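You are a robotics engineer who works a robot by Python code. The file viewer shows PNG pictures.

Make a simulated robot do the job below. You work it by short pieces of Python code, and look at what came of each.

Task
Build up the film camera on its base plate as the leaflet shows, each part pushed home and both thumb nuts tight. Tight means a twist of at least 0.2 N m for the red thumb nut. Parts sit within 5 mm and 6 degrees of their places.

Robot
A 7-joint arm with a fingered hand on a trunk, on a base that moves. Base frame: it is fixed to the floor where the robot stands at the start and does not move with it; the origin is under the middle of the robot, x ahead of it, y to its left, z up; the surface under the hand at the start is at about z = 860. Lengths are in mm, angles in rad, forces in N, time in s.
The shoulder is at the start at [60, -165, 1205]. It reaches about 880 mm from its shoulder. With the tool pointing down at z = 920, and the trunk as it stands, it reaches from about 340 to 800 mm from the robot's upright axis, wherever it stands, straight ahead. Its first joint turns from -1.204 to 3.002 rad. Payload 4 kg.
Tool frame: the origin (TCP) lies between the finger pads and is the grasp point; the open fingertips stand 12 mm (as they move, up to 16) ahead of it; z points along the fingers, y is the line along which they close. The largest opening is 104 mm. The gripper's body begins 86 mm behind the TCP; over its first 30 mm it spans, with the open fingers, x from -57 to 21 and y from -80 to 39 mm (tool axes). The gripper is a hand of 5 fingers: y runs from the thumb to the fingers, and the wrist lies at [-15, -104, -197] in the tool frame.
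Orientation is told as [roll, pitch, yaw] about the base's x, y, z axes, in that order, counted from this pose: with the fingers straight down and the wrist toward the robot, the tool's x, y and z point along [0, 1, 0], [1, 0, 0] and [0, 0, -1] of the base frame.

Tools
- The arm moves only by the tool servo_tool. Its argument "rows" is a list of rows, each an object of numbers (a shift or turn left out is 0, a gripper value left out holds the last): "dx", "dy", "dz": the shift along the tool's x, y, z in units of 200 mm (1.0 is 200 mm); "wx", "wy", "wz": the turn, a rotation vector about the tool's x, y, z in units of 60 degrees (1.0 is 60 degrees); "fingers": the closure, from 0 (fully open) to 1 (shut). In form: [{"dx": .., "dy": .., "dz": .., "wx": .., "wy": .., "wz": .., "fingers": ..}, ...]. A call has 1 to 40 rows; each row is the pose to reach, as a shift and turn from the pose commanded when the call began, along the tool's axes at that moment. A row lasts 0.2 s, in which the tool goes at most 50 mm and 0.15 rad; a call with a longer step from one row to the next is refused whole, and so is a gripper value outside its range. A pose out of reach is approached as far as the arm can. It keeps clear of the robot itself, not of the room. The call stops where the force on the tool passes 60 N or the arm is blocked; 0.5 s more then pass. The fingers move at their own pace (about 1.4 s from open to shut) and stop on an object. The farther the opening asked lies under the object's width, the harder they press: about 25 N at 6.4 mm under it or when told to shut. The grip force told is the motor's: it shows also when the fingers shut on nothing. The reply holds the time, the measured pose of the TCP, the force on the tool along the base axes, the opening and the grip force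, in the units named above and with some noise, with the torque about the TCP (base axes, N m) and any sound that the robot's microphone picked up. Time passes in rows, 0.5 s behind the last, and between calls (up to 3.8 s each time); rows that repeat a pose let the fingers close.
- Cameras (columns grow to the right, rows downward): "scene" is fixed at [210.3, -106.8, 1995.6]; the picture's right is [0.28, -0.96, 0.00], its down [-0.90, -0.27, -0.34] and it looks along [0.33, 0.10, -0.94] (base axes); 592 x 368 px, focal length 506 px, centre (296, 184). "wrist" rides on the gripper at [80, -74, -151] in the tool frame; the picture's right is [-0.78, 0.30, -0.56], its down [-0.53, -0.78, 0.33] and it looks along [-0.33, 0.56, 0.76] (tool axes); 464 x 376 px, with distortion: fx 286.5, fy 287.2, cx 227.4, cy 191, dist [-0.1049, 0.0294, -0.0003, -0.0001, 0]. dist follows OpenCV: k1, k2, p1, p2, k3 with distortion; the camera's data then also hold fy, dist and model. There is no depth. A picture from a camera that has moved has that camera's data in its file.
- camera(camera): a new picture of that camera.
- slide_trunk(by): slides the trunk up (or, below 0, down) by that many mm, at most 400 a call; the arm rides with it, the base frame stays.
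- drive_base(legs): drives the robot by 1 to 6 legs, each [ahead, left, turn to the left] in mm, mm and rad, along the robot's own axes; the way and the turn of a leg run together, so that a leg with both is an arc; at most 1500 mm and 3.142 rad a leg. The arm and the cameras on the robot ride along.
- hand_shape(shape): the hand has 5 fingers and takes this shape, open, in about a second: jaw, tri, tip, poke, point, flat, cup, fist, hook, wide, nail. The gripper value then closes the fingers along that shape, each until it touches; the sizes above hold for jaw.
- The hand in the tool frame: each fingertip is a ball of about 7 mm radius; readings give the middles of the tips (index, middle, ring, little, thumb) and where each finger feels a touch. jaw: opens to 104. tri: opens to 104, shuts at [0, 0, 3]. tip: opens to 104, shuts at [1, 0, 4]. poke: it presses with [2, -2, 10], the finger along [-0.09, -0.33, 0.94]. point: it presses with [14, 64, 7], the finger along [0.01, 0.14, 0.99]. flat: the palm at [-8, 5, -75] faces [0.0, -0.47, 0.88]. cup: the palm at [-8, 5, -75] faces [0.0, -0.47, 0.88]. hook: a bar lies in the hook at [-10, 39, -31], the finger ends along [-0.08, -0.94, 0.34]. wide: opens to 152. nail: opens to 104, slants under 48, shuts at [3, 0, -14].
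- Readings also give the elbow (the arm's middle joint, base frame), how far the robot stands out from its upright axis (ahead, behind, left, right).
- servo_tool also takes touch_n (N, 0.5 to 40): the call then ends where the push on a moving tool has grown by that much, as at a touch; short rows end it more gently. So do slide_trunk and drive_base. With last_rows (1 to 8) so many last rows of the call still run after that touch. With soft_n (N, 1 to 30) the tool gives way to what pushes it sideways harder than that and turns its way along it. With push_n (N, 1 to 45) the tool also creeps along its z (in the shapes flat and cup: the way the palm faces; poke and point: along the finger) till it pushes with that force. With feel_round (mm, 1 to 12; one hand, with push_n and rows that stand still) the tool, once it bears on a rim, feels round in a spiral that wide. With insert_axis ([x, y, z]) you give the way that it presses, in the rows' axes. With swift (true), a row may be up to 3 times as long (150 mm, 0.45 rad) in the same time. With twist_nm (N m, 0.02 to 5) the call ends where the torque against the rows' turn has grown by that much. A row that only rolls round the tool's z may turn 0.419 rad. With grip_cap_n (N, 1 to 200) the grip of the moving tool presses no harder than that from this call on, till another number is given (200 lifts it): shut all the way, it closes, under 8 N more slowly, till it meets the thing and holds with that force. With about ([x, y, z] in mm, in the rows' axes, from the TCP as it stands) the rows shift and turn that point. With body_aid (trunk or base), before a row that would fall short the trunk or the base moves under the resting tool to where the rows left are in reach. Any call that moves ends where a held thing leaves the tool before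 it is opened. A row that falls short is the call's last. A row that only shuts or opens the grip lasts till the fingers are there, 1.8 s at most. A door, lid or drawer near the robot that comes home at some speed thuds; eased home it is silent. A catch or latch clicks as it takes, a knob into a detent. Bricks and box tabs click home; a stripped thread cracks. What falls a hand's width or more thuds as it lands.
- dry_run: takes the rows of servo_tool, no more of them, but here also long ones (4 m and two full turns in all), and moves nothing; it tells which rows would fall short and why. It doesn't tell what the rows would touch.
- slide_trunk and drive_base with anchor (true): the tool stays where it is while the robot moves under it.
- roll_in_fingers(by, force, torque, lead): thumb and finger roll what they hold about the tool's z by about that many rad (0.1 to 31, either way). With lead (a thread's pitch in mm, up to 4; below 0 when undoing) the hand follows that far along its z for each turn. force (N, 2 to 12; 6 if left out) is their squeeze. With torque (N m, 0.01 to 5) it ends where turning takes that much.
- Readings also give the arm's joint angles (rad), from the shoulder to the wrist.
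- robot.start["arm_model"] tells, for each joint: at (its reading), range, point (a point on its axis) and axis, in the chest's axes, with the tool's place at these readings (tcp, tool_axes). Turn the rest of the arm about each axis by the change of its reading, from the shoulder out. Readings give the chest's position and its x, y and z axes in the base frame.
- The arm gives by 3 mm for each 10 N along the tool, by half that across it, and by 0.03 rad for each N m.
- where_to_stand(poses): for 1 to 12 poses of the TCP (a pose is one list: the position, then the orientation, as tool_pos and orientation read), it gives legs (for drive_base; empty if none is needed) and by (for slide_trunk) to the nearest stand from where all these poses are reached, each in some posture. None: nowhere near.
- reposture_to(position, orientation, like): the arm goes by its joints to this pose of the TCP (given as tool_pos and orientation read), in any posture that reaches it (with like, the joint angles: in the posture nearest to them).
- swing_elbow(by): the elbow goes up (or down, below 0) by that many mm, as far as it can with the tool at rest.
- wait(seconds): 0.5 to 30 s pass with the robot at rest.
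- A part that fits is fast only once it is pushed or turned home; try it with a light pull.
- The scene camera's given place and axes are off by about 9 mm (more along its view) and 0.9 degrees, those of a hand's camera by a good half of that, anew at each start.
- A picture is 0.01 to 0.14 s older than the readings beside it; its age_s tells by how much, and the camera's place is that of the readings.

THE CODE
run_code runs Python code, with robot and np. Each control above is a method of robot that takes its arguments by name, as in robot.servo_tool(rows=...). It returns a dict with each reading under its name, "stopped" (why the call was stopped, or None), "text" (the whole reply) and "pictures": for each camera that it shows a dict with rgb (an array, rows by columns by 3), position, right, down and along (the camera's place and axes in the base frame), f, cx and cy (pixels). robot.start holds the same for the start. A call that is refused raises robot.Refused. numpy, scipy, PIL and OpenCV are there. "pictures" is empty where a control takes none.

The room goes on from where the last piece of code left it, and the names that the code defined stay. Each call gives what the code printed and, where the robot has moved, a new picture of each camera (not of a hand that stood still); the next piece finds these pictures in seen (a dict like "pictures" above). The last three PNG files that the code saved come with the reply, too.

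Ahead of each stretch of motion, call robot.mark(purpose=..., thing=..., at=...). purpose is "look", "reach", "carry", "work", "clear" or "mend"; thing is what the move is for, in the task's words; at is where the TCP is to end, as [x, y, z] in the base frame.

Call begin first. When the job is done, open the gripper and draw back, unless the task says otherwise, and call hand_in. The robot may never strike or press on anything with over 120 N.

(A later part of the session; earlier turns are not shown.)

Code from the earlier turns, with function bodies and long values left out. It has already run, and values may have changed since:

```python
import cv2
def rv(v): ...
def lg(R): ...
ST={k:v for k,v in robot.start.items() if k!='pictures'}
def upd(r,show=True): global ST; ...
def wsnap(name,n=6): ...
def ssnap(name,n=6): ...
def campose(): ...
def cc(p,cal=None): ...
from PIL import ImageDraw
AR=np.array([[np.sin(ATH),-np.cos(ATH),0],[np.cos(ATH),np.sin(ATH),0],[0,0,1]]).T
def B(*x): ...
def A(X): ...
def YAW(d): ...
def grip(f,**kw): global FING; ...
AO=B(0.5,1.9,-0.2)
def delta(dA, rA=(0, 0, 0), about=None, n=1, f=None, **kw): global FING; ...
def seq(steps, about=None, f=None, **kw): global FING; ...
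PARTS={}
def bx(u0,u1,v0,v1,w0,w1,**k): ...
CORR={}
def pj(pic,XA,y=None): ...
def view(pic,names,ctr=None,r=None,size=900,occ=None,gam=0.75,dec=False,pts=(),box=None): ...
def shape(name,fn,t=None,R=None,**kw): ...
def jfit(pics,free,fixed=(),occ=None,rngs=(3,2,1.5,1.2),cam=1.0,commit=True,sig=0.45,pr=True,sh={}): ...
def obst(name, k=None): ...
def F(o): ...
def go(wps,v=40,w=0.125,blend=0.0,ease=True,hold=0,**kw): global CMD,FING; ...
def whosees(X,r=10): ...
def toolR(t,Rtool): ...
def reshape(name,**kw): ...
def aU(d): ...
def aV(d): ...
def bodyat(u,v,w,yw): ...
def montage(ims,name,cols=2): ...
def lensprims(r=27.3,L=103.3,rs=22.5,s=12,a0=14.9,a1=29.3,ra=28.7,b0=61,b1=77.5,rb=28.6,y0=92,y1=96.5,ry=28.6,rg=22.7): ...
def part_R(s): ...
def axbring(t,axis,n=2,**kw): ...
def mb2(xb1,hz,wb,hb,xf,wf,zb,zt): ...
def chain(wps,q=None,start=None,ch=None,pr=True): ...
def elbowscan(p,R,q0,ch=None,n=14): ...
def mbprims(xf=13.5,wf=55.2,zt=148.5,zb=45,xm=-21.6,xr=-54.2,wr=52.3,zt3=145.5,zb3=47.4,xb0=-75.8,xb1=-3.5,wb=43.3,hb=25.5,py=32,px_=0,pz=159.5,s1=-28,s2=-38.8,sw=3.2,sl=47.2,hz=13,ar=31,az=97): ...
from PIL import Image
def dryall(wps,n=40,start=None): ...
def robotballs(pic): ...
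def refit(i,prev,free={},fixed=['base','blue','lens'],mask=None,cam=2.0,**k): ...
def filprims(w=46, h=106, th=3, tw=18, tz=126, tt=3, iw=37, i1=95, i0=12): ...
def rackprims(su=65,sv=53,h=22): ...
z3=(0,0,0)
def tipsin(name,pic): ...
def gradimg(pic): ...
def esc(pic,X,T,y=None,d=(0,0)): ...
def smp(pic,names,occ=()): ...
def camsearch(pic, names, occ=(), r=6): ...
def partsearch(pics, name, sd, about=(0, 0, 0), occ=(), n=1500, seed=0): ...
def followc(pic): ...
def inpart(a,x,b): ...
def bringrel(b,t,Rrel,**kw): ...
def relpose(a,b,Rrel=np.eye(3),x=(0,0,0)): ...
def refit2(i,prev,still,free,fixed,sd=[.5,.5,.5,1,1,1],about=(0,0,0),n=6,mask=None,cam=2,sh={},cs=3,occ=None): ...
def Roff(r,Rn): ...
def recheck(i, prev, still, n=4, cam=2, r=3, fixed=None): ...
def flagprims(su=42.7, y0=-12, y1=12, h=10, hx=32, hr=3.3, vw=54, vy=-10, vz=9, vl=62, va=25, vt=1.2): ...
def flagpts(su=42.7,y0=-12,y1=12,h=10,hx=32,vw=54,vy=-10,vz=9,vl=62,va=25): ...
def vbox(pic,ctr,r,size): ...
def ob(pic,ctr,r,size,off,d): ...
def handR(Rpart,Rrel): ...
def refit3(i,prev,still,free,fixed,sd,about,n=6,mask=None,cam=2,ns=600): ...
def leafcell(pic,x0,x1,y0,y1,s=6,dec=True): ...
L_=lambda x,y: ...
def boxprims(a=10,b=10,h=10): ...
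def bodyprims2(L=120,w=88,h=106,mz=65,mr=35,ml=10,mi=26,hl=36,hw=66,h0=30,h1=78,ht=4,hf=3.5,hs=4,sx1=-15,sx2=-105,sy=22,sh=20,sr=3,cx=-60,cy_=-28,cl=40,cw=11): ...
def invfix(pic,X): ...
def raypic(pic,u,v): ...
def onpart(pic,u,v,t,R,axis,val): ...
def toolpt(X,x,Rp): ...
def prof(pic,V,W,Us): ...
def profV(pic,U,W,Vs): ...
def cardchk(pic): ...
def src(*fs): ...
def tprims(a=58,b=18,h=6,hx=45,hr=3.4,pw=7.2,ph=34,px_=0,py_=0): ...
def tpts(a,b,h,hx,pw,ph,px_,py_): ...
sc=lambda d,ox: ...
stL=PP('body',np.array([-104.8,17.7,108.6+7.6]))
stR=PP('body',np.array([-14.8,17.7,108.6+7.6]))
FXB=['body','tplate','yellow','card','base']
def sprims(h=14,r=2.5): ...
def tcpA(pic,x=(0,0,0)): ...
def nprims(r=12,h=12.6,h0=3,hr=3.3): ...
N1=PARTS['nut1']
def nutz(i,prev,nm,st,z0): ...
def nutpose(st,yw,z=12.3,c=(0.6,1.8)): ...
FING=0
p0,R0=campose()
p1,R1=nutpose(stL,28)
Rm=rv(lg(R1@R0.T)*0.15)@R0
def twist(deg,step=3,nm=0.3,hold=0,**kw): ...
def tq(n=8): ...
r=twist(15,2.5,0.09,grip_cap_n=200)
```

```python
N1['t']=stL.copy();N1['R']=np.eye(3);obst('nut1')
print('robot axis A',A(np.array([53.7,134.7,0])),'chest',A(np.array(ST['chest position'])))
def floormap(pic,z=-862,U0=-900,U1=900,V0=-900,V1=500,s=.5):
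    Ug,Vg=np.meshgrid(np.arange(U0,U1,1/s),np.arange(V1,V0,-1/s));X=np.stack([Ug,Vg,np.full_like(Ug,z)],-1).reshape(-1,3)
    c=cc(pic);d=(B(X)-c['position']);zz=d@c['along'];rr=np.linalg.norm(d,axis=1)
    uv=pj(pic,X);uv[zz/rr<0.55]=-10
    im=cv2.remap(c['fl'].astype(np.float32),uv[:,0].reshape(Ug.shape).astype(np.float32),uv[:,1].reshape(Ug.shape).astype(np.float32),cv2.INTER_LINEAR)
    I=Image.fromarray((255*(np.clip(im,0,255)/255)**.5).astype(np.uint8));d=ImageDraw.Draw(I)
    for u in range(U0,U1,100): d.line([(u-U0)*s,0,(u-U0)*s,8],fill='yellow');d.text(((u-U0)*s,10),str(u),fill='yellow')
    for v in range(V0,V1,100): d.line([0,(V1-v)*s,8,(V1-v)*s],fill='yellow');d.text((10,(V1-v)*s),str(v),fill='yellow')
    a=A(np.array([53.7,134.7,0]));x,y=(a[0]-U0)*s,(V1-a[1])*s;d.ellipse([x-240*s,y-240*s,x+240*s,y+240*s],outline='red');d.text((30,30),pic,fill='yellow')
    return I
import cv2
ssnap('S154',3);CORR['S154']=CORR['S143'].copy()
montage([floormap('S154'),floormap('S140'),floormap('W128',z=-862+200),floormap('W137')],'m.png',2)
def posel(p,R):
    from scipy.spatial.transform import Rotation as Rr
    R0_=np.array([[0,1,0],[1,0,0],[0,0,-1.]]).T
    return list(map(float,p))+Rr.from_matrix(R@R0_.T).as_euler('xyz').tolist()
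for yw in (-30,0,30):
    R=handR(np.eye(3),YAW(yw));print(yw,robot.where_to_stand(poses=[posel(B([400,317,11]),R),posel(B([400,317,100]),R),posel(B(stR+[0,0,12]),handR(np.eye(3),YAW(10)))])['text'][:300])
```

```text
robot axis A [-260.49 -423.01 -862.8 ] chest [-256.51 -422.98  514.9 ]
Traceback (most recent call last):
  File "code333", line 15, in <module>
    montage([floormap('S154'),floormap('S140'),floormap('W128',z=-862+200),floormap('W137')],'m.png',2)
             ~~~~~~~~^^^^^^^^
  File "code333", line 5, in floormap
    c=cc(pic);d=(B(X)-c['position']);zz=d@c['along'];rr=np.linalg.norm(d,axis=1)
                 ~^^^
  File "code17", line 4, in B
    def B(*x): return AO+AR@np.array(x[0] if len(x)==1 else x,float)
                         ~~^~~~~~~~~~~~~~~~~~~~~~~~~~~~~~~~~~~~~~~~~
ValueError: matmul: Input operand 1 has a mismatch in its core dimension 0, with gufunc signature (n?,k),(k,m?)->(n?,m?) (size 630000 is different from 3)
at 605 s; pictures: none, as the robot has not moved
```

```python
def floormap(pic,z=-862,U0=-900,U1=900,V0=-900,V1=500,s=.5):
    Ug,Vg=np.meshgrid(np.arange(U0,U1,1/s),np.arange(V1,V0,-1/s));X=np.stack([Ug,Vg,np.full_like(Ug,z)],-1).reshape(-1,3)
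    c=cc(pic);d=(AO+X@AR.T-c['position']);zz=d@c['along'];rr=np.linalg.norm(d,axis=1)
    uv=pj(pic,X);uv[zz/rr<0.55]=-10
    im=cv2.remap(c['fl'].astype(np.float32),uv[:,0].reshape(Ug.shape).astype(np.float32),uv[:,1].reshape(Ug.shape).astype(np.float32),cv2.INTER_LINEAR)
    I=Image.fromarray((255*(np.clip(im,0,255)/255)**.5).astype(np.uint8));d=ImageDraw.Draw(I)
    for u in range(U0,U1,100): d.line([(u-U0)*s,0,(u-U0)*s,8],fill='yellow');d.text(((u-U0)*s,10),str(u),fill='yellow')
    for v in range(V0,V1,100): d.line([0,(V1-v)*s,8,(V1-v)*s],fill='yellow');d.text((10,(V1-v)*s),str(v),fill='yellow')
    a=A(np.array([53.7,134.7,0]));x,y=(a[0]-U0)*s,(V1-a[1])*s;d.ellipse([x-240*s,y-240*s,x+240*s,y+240*s],outline='red');d.text((30,30),pic,fill='yellow')
    return I
montage([floormap('S154'),floormap('S140'),floormap('W128',z=-862+150),floormap('W127')],'m.png',2)
def posel(p,R):
    from scipy.spatial.transform import Rotation as Rr
    R0_=np.array([[0,1,0],[1,0,0],[0,0,-1.]]).T
    return list(map(float,p))+Rr.from_matrix(R@R0_.T).as_euler('xyz').tolist()
for yw in (-30,0,30):
    R=handR(np.eye(3),YAW(yw));print(yw,robot.where_to_stand(poses=[posel(B([400,317,11]),R),posel(B([400,317,100]),R),posel(B(stR+[0,0,12]),handR(np.eye(3),YAW(10)))])['text'][:300])
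```

```text
-30 legs: [[150.0, -225.0, 0.0]]
by: -300.0
0 legs: [[150.0, -225.0, 0.0]]
by: -300.0
30 legs: [[150.0, -375.0, 0.0]]
by: -100.0
at 605 s; pictures: scene, wrist, m.png
```

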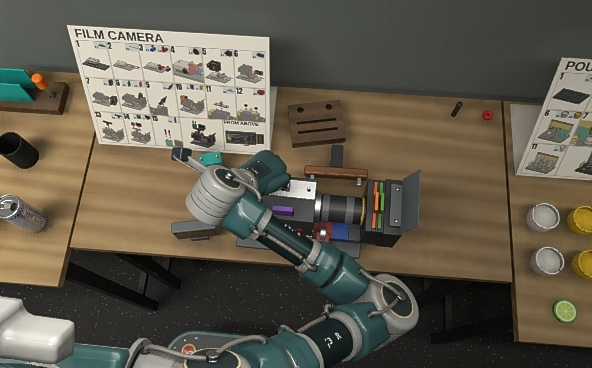

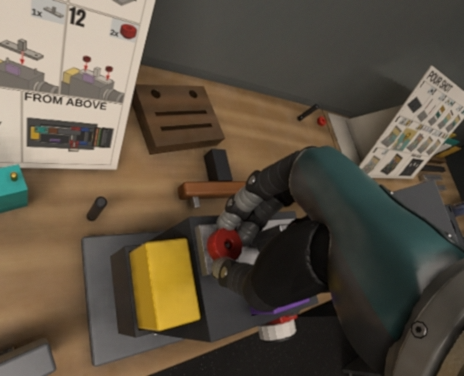

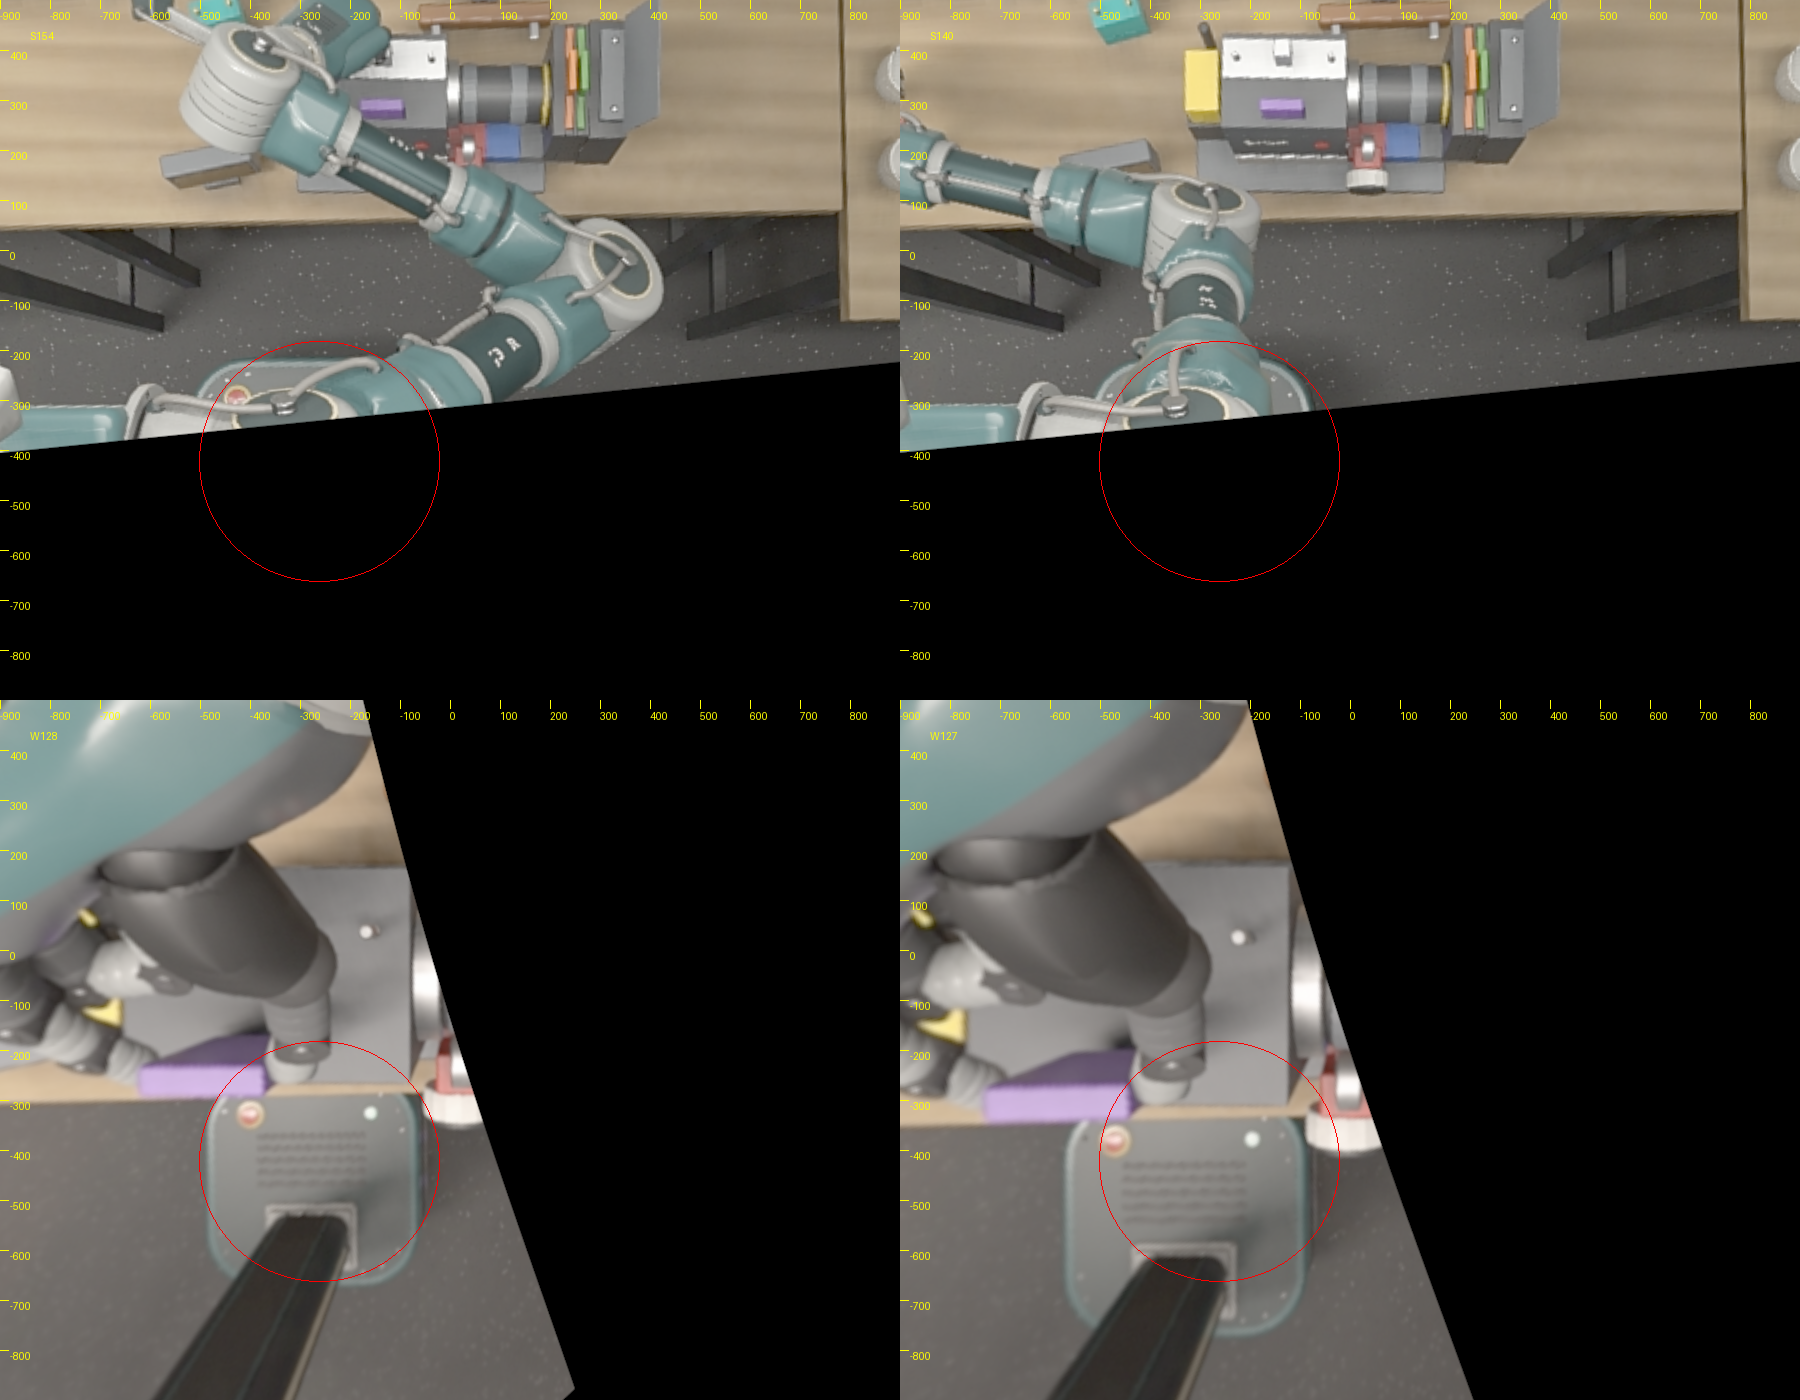

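```python
for k in ('W153','W154'):
    CORR[k]=CORR['W151'].copy();camsearch(k,FXB,['nut1'],r=3);jfit([k],{'body':[.01]*6},fixed=FXB[1:]+['rack'],occ=FXB+['nut1'],cam=2,rngs=(1.5,1.2),pr=False)
shape('nut2',nprims,r=12.05,h=13,h0=4,hr=3.4,t=np.array([400,317,0.]),R=np.eye(3))
print(whosees((400,317,8),12)[:8]);print(whosees((319,315,30),8)[:8]);wh=whosees((38,150,13),40);print(wh[:16])
montage([view(k,[],ctr=(38,150,13),r=105,size=640,gam=.6) for k in [w for w,_ in wh[:8]]+['S140']],'m.png',3)
```

```text
camsearch W153 [-2.   0.9  1.8 -0.  -0.1 -0.2] score 4.07
camsearch W154 [-0.1 -0.4  2.4 -0.  -0.1 -0.2] score 4.40
[('W60', 292), ('W61', 304), ('W59', 317), ('W47', 375), ('W48', 398), ('W32', 410), ('W66', 443), ('W65', 463)]
[('W47', 335), ('W32', 349), ('W48', 358), ('W66', 365), ('W65', 387), ('W51', 476), ('W90', 486), ('W52', 487)]
[('W42', 271), ('W41', 272), ('W22', 297), ('W37', 299), ('W39', 302), ('W40', 303), ('W38', 305), ('W52', 306), ('W24', 308), ('W53', 308), ('W18', 309), ('W19', 309), ('W23', 309), ('W51', 309), ('W21', 315), ('W20', 316)]
at 605 s; pictures: m.png
```

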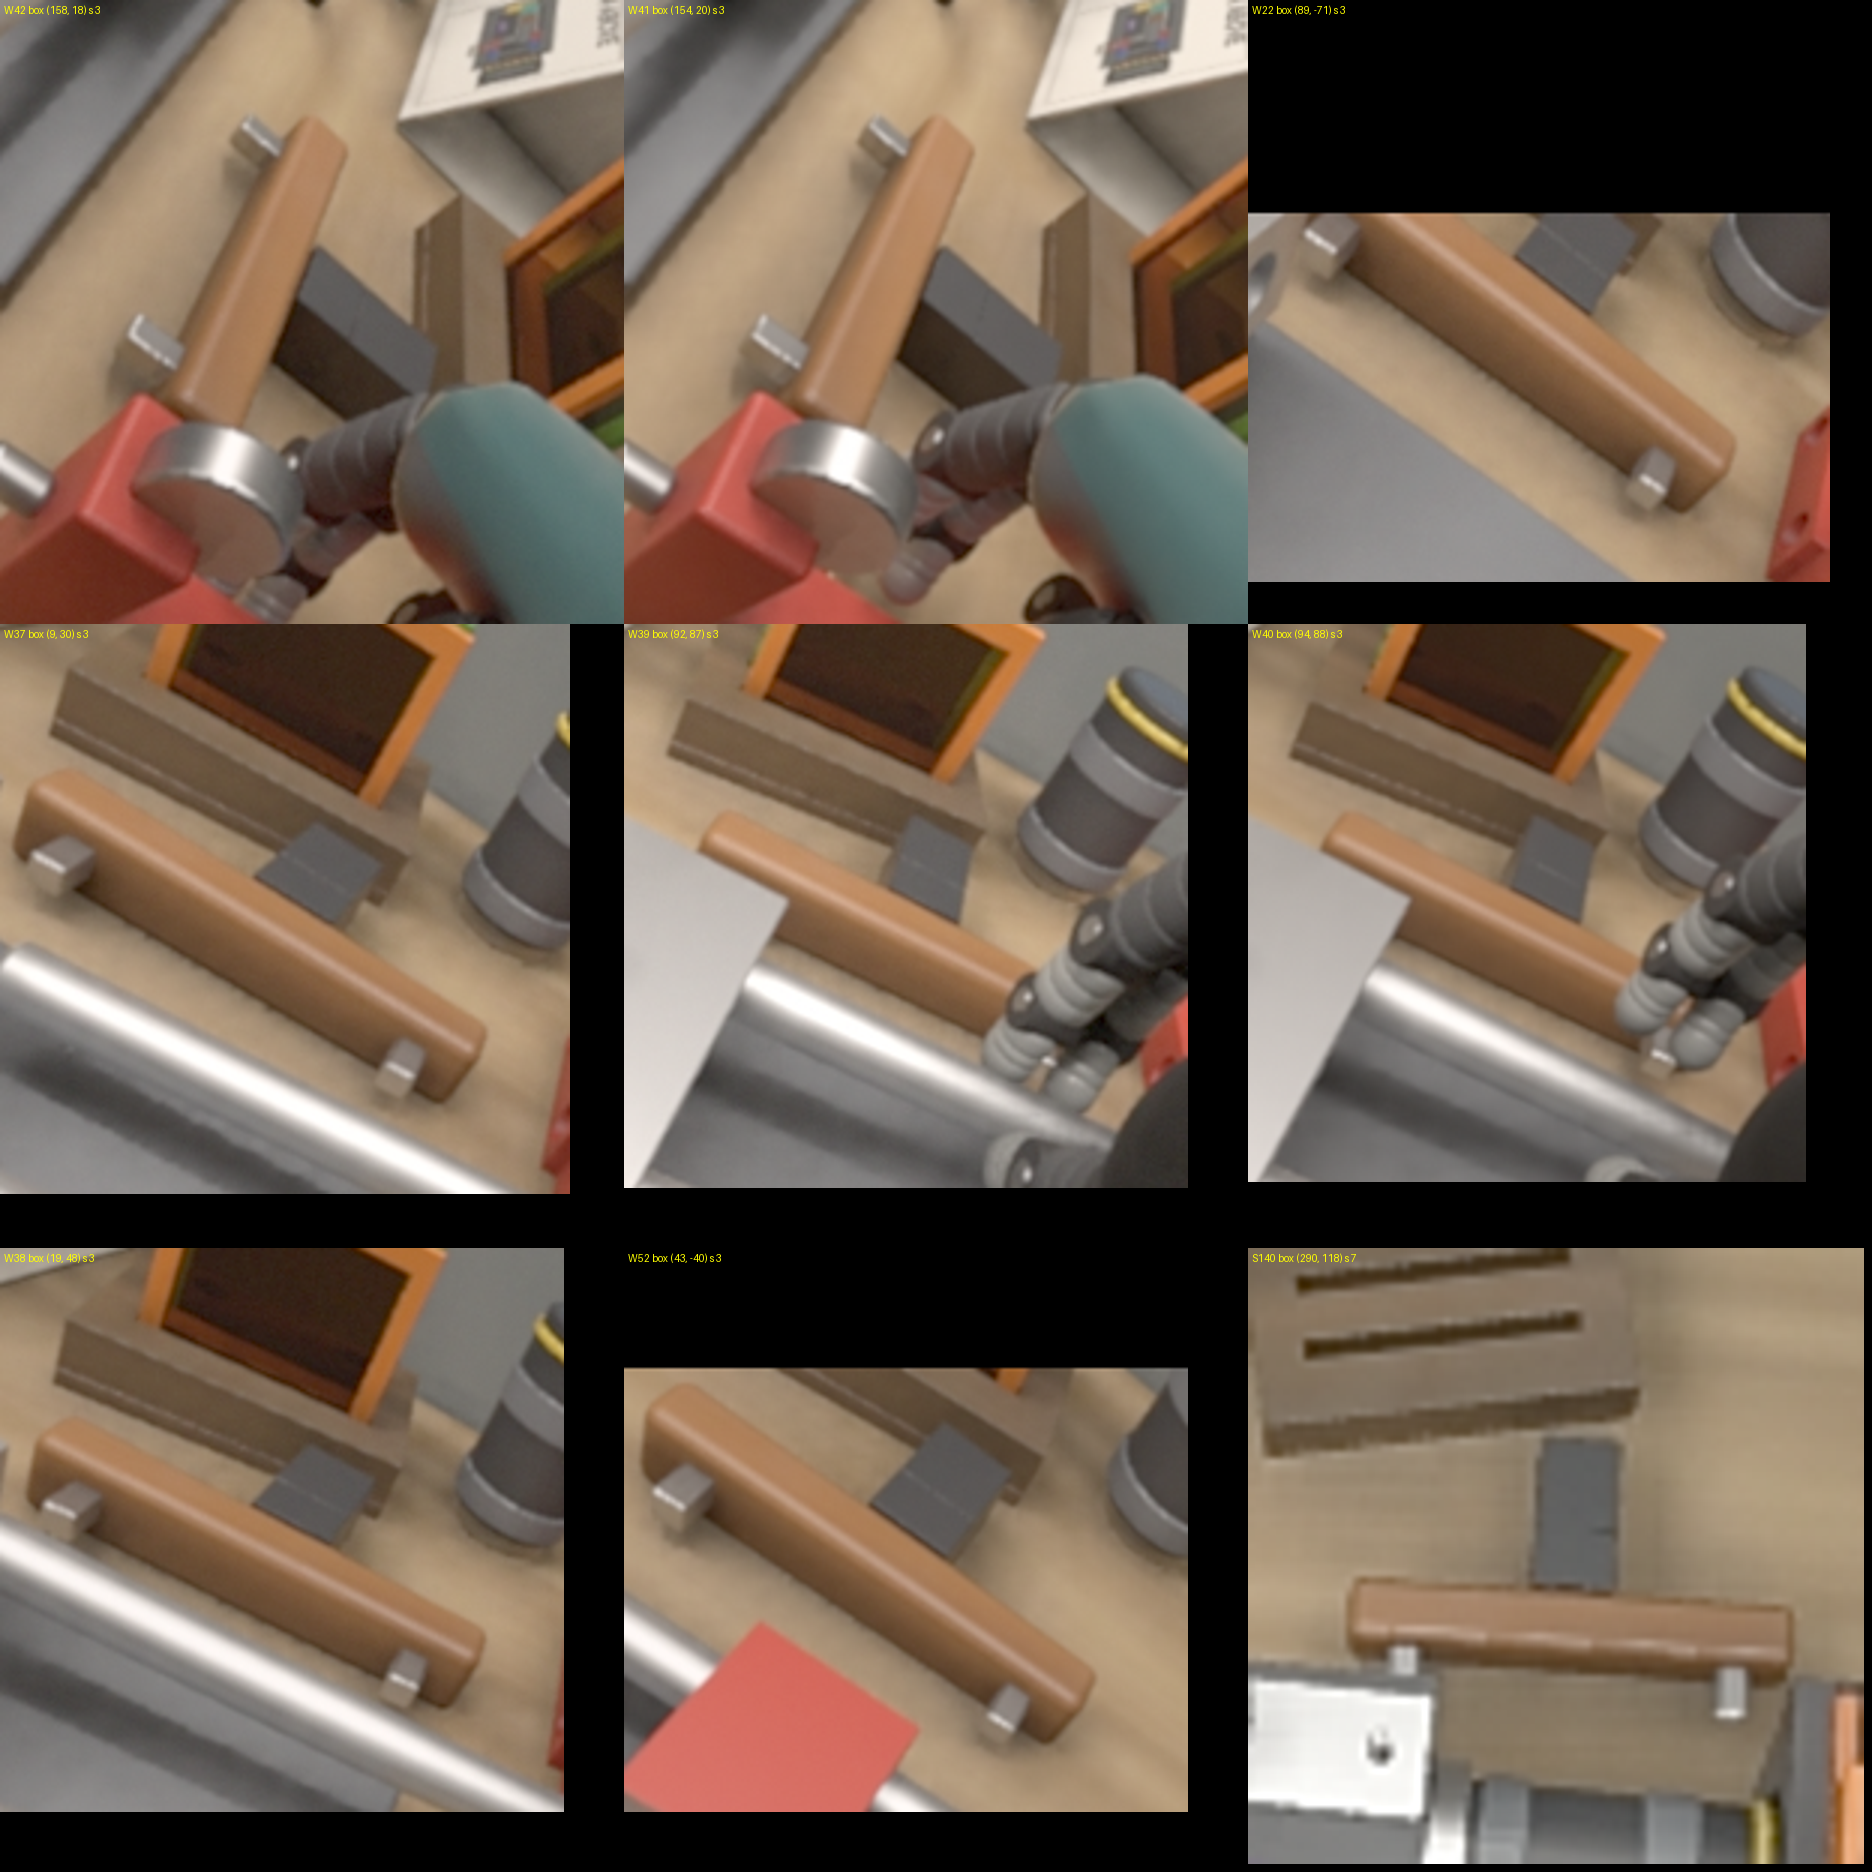

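```python
def hprims(pw=13.5,pv=13.5,ph=50,a=75,b=13.5,bt=17,x0=0,x1=-56,x2=56,gw=4.7,gh=17):
    return [bx(-pw,pw,-pv,pv,0,ph),bx(x0-a,x0+a,-b,b,ph,ph+bt,wt=.5),bx(x1-gw,x1+gw,-gw,gw,ph+bt,ph+bt+gh),bx(x2-gw,x2+gw,-gw,gw,ph+bt,ph+bt+gh)]
shape('handle',hprims,np.array([38,200,13.5]),YAW(2)@aU(90))
H=PARTS['handle']
hp=['W42','W37','W38','W52','S140','W154']
montage([view(k,['handle'],ctr=(38,155,13),r=95,size=640,gam=.6) for k in hp],'m.png',3)
```

```text
at 605 s; pictures: m.png
```

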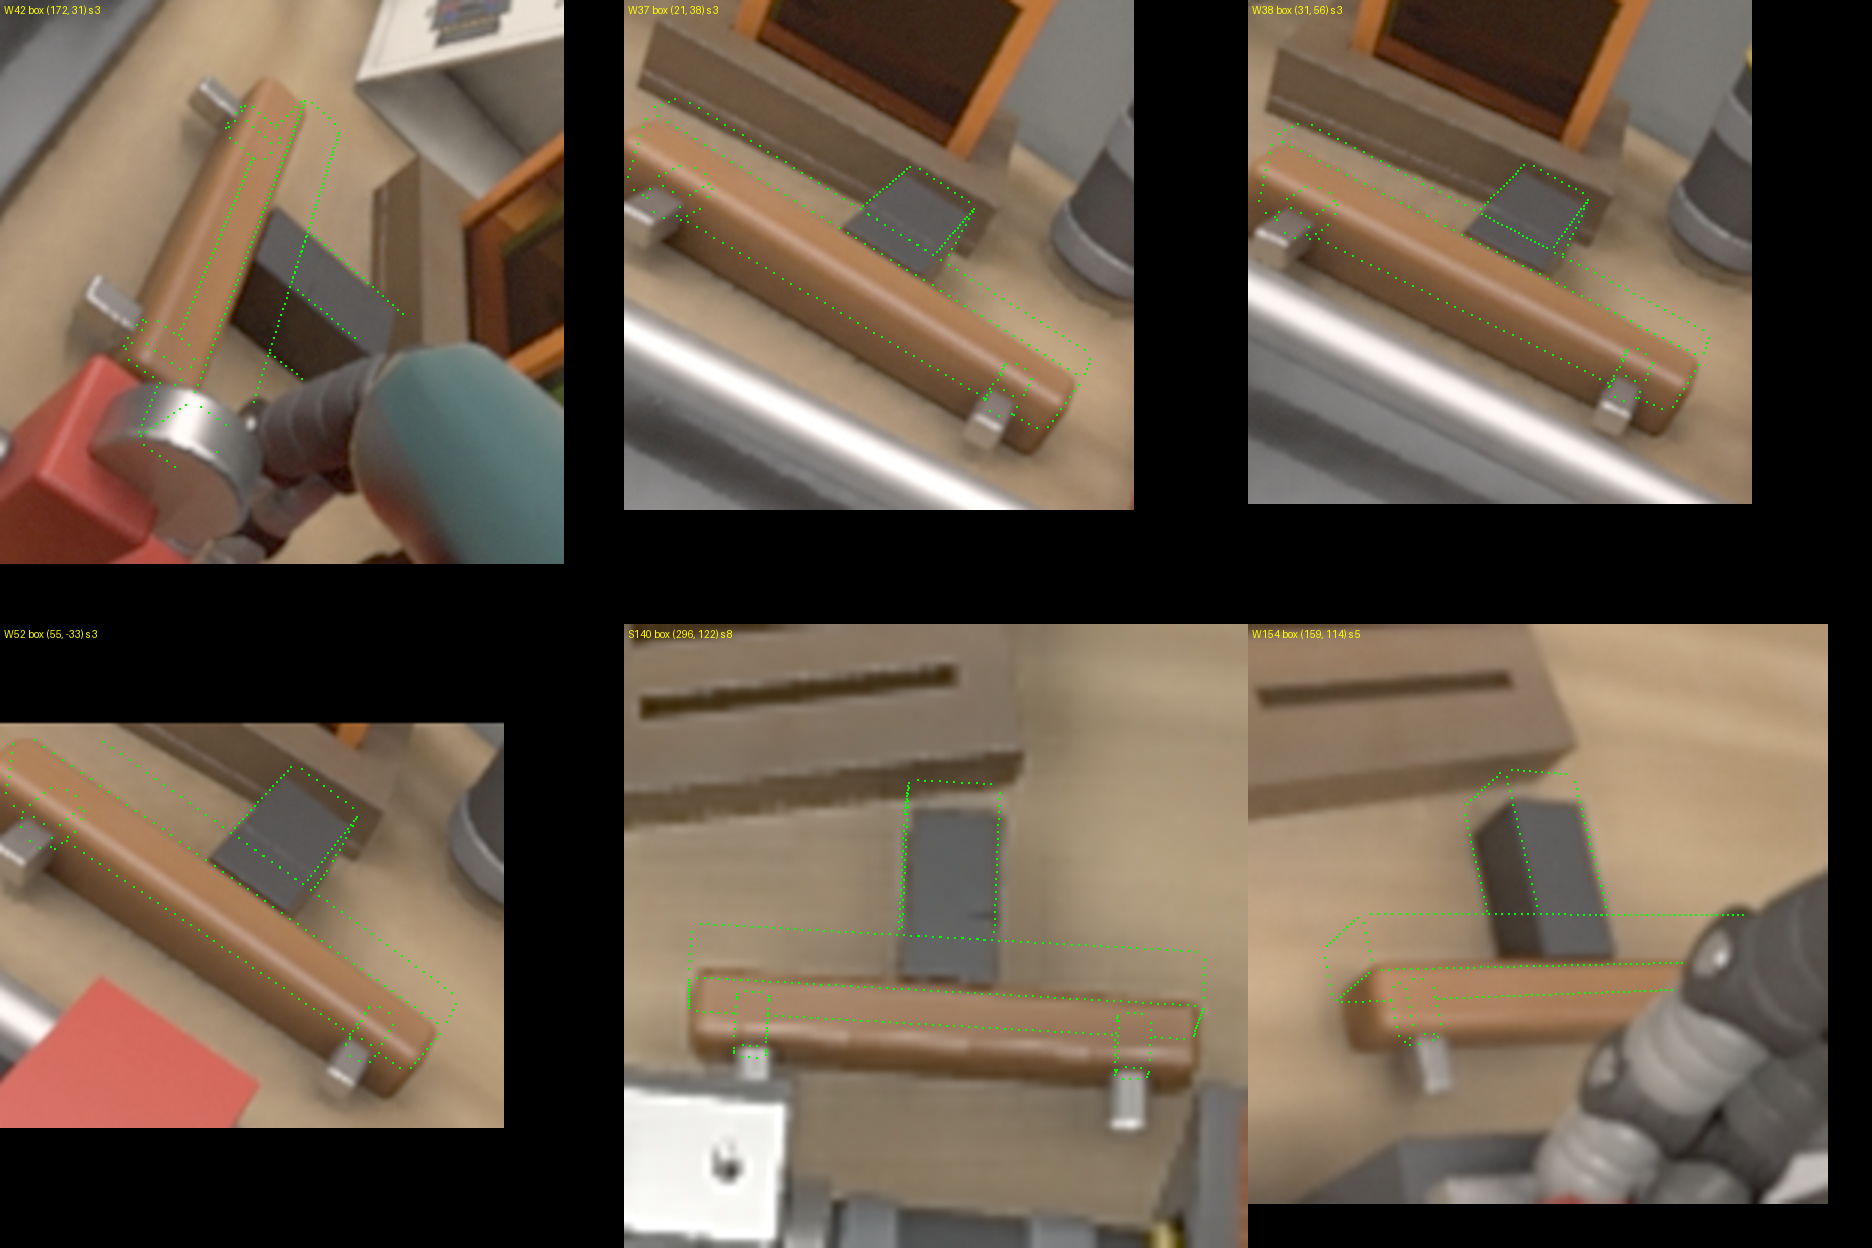

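```python
reshape('handle',ph=56,bt=17.5,gh=16);H['t']=np.array([39,191.5,13.5]);H['R']=YAW(1.5)@aU(90)
hp=['W42','W37','W38','W52','W22','S140','W154']
keep={k:CORR.get(k,np.zeros(6)).copy() for k in hp}
partsearch(hp,'handle',[2,2,.5,.01,.01,1],about=(0,0,60),occ=['body','mbox','flag'],n=300)
jfit(hp,{'handle':[3,3,1.5,.5,.01,2]},occ=['handle','body','mbox'],cam=1.2,rngs=(3,2,1.5,1.2),sh={'handle':dict(pw=1,pv=1,ph=2,a=1.5,b=1.5,bt=1.5,x0=2,x1=2,x2=2,gw=.7,gh=1.5)})
montage([view(k,['handle'],ctr=(38,150,13),r=90,size=640,gam=.6) for k in ['W42','W37','W38','W52','S140','W154']],'m.png',3)
```

```text
partsearch handle [ 0.4 -1.8 -0.1  0.   0.  -0. ] score 3.89 from 3.33 [np.float64(3.89), np.float64(3.89), np.float64(3.89), np.float64(3.89), np.float64(3.89)]
handle t [39.58, 191.44, 12.92] rot [89.93, 1.11, 1.11] sd [0.5, 0.8, 0.78, 0.18, 0.01, 0.12]
  shape handle {'pw': (13.8, 0.1), 'pv': (13.4, 0.1), 'ph': (58.3, 0.3), 'a': (73.7, 0.3), 'b': (13.7, 0.1), 'bt': (16.4, 0.1), 'x0': (-0.0, 0.2), 'x1': (-54.8, 0.2), 'x2': (55.1, 0.2), 'gw': (4.5, 0.1), 'gh': (16.9, 0.2)}
   [('W42', 'handle', 212, 0.11), ('W37', 'handle', 177, 0.1), ('W38', 'handle', 173, 0.11), ('W52', 'handle', 194, 0.14), ('W22', 'handle', 138, 0.1), ('S140', 'handle', 105, 0.15), ('W154', 'handle', 111, 0.14)]
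   cam {'W42': [0.15, -0.36, 0.24, 0.02, -0.02, 0.15], 'W37': [0.0, -0.17, -0.25, -0.03, -0.02, 0.03], 'W38': [0.29, 0.34, -0.11, 0.08, -0.03, 0.07], 'W52': [-0.3, 0.43, 0.19, -0.16, -0.08, -0.02], 'W22': [0.08, 0.59, -0.21, -0.02, 0.13, -0.05], 'S140': [-1.64, -0.97, -1.33, -0.0, -0.0, -0.0], 'W154': [-0.33, -0.26, 0.03, 0.04, -0.02, -0.19]}
at 605 s; pictures: m.png
```

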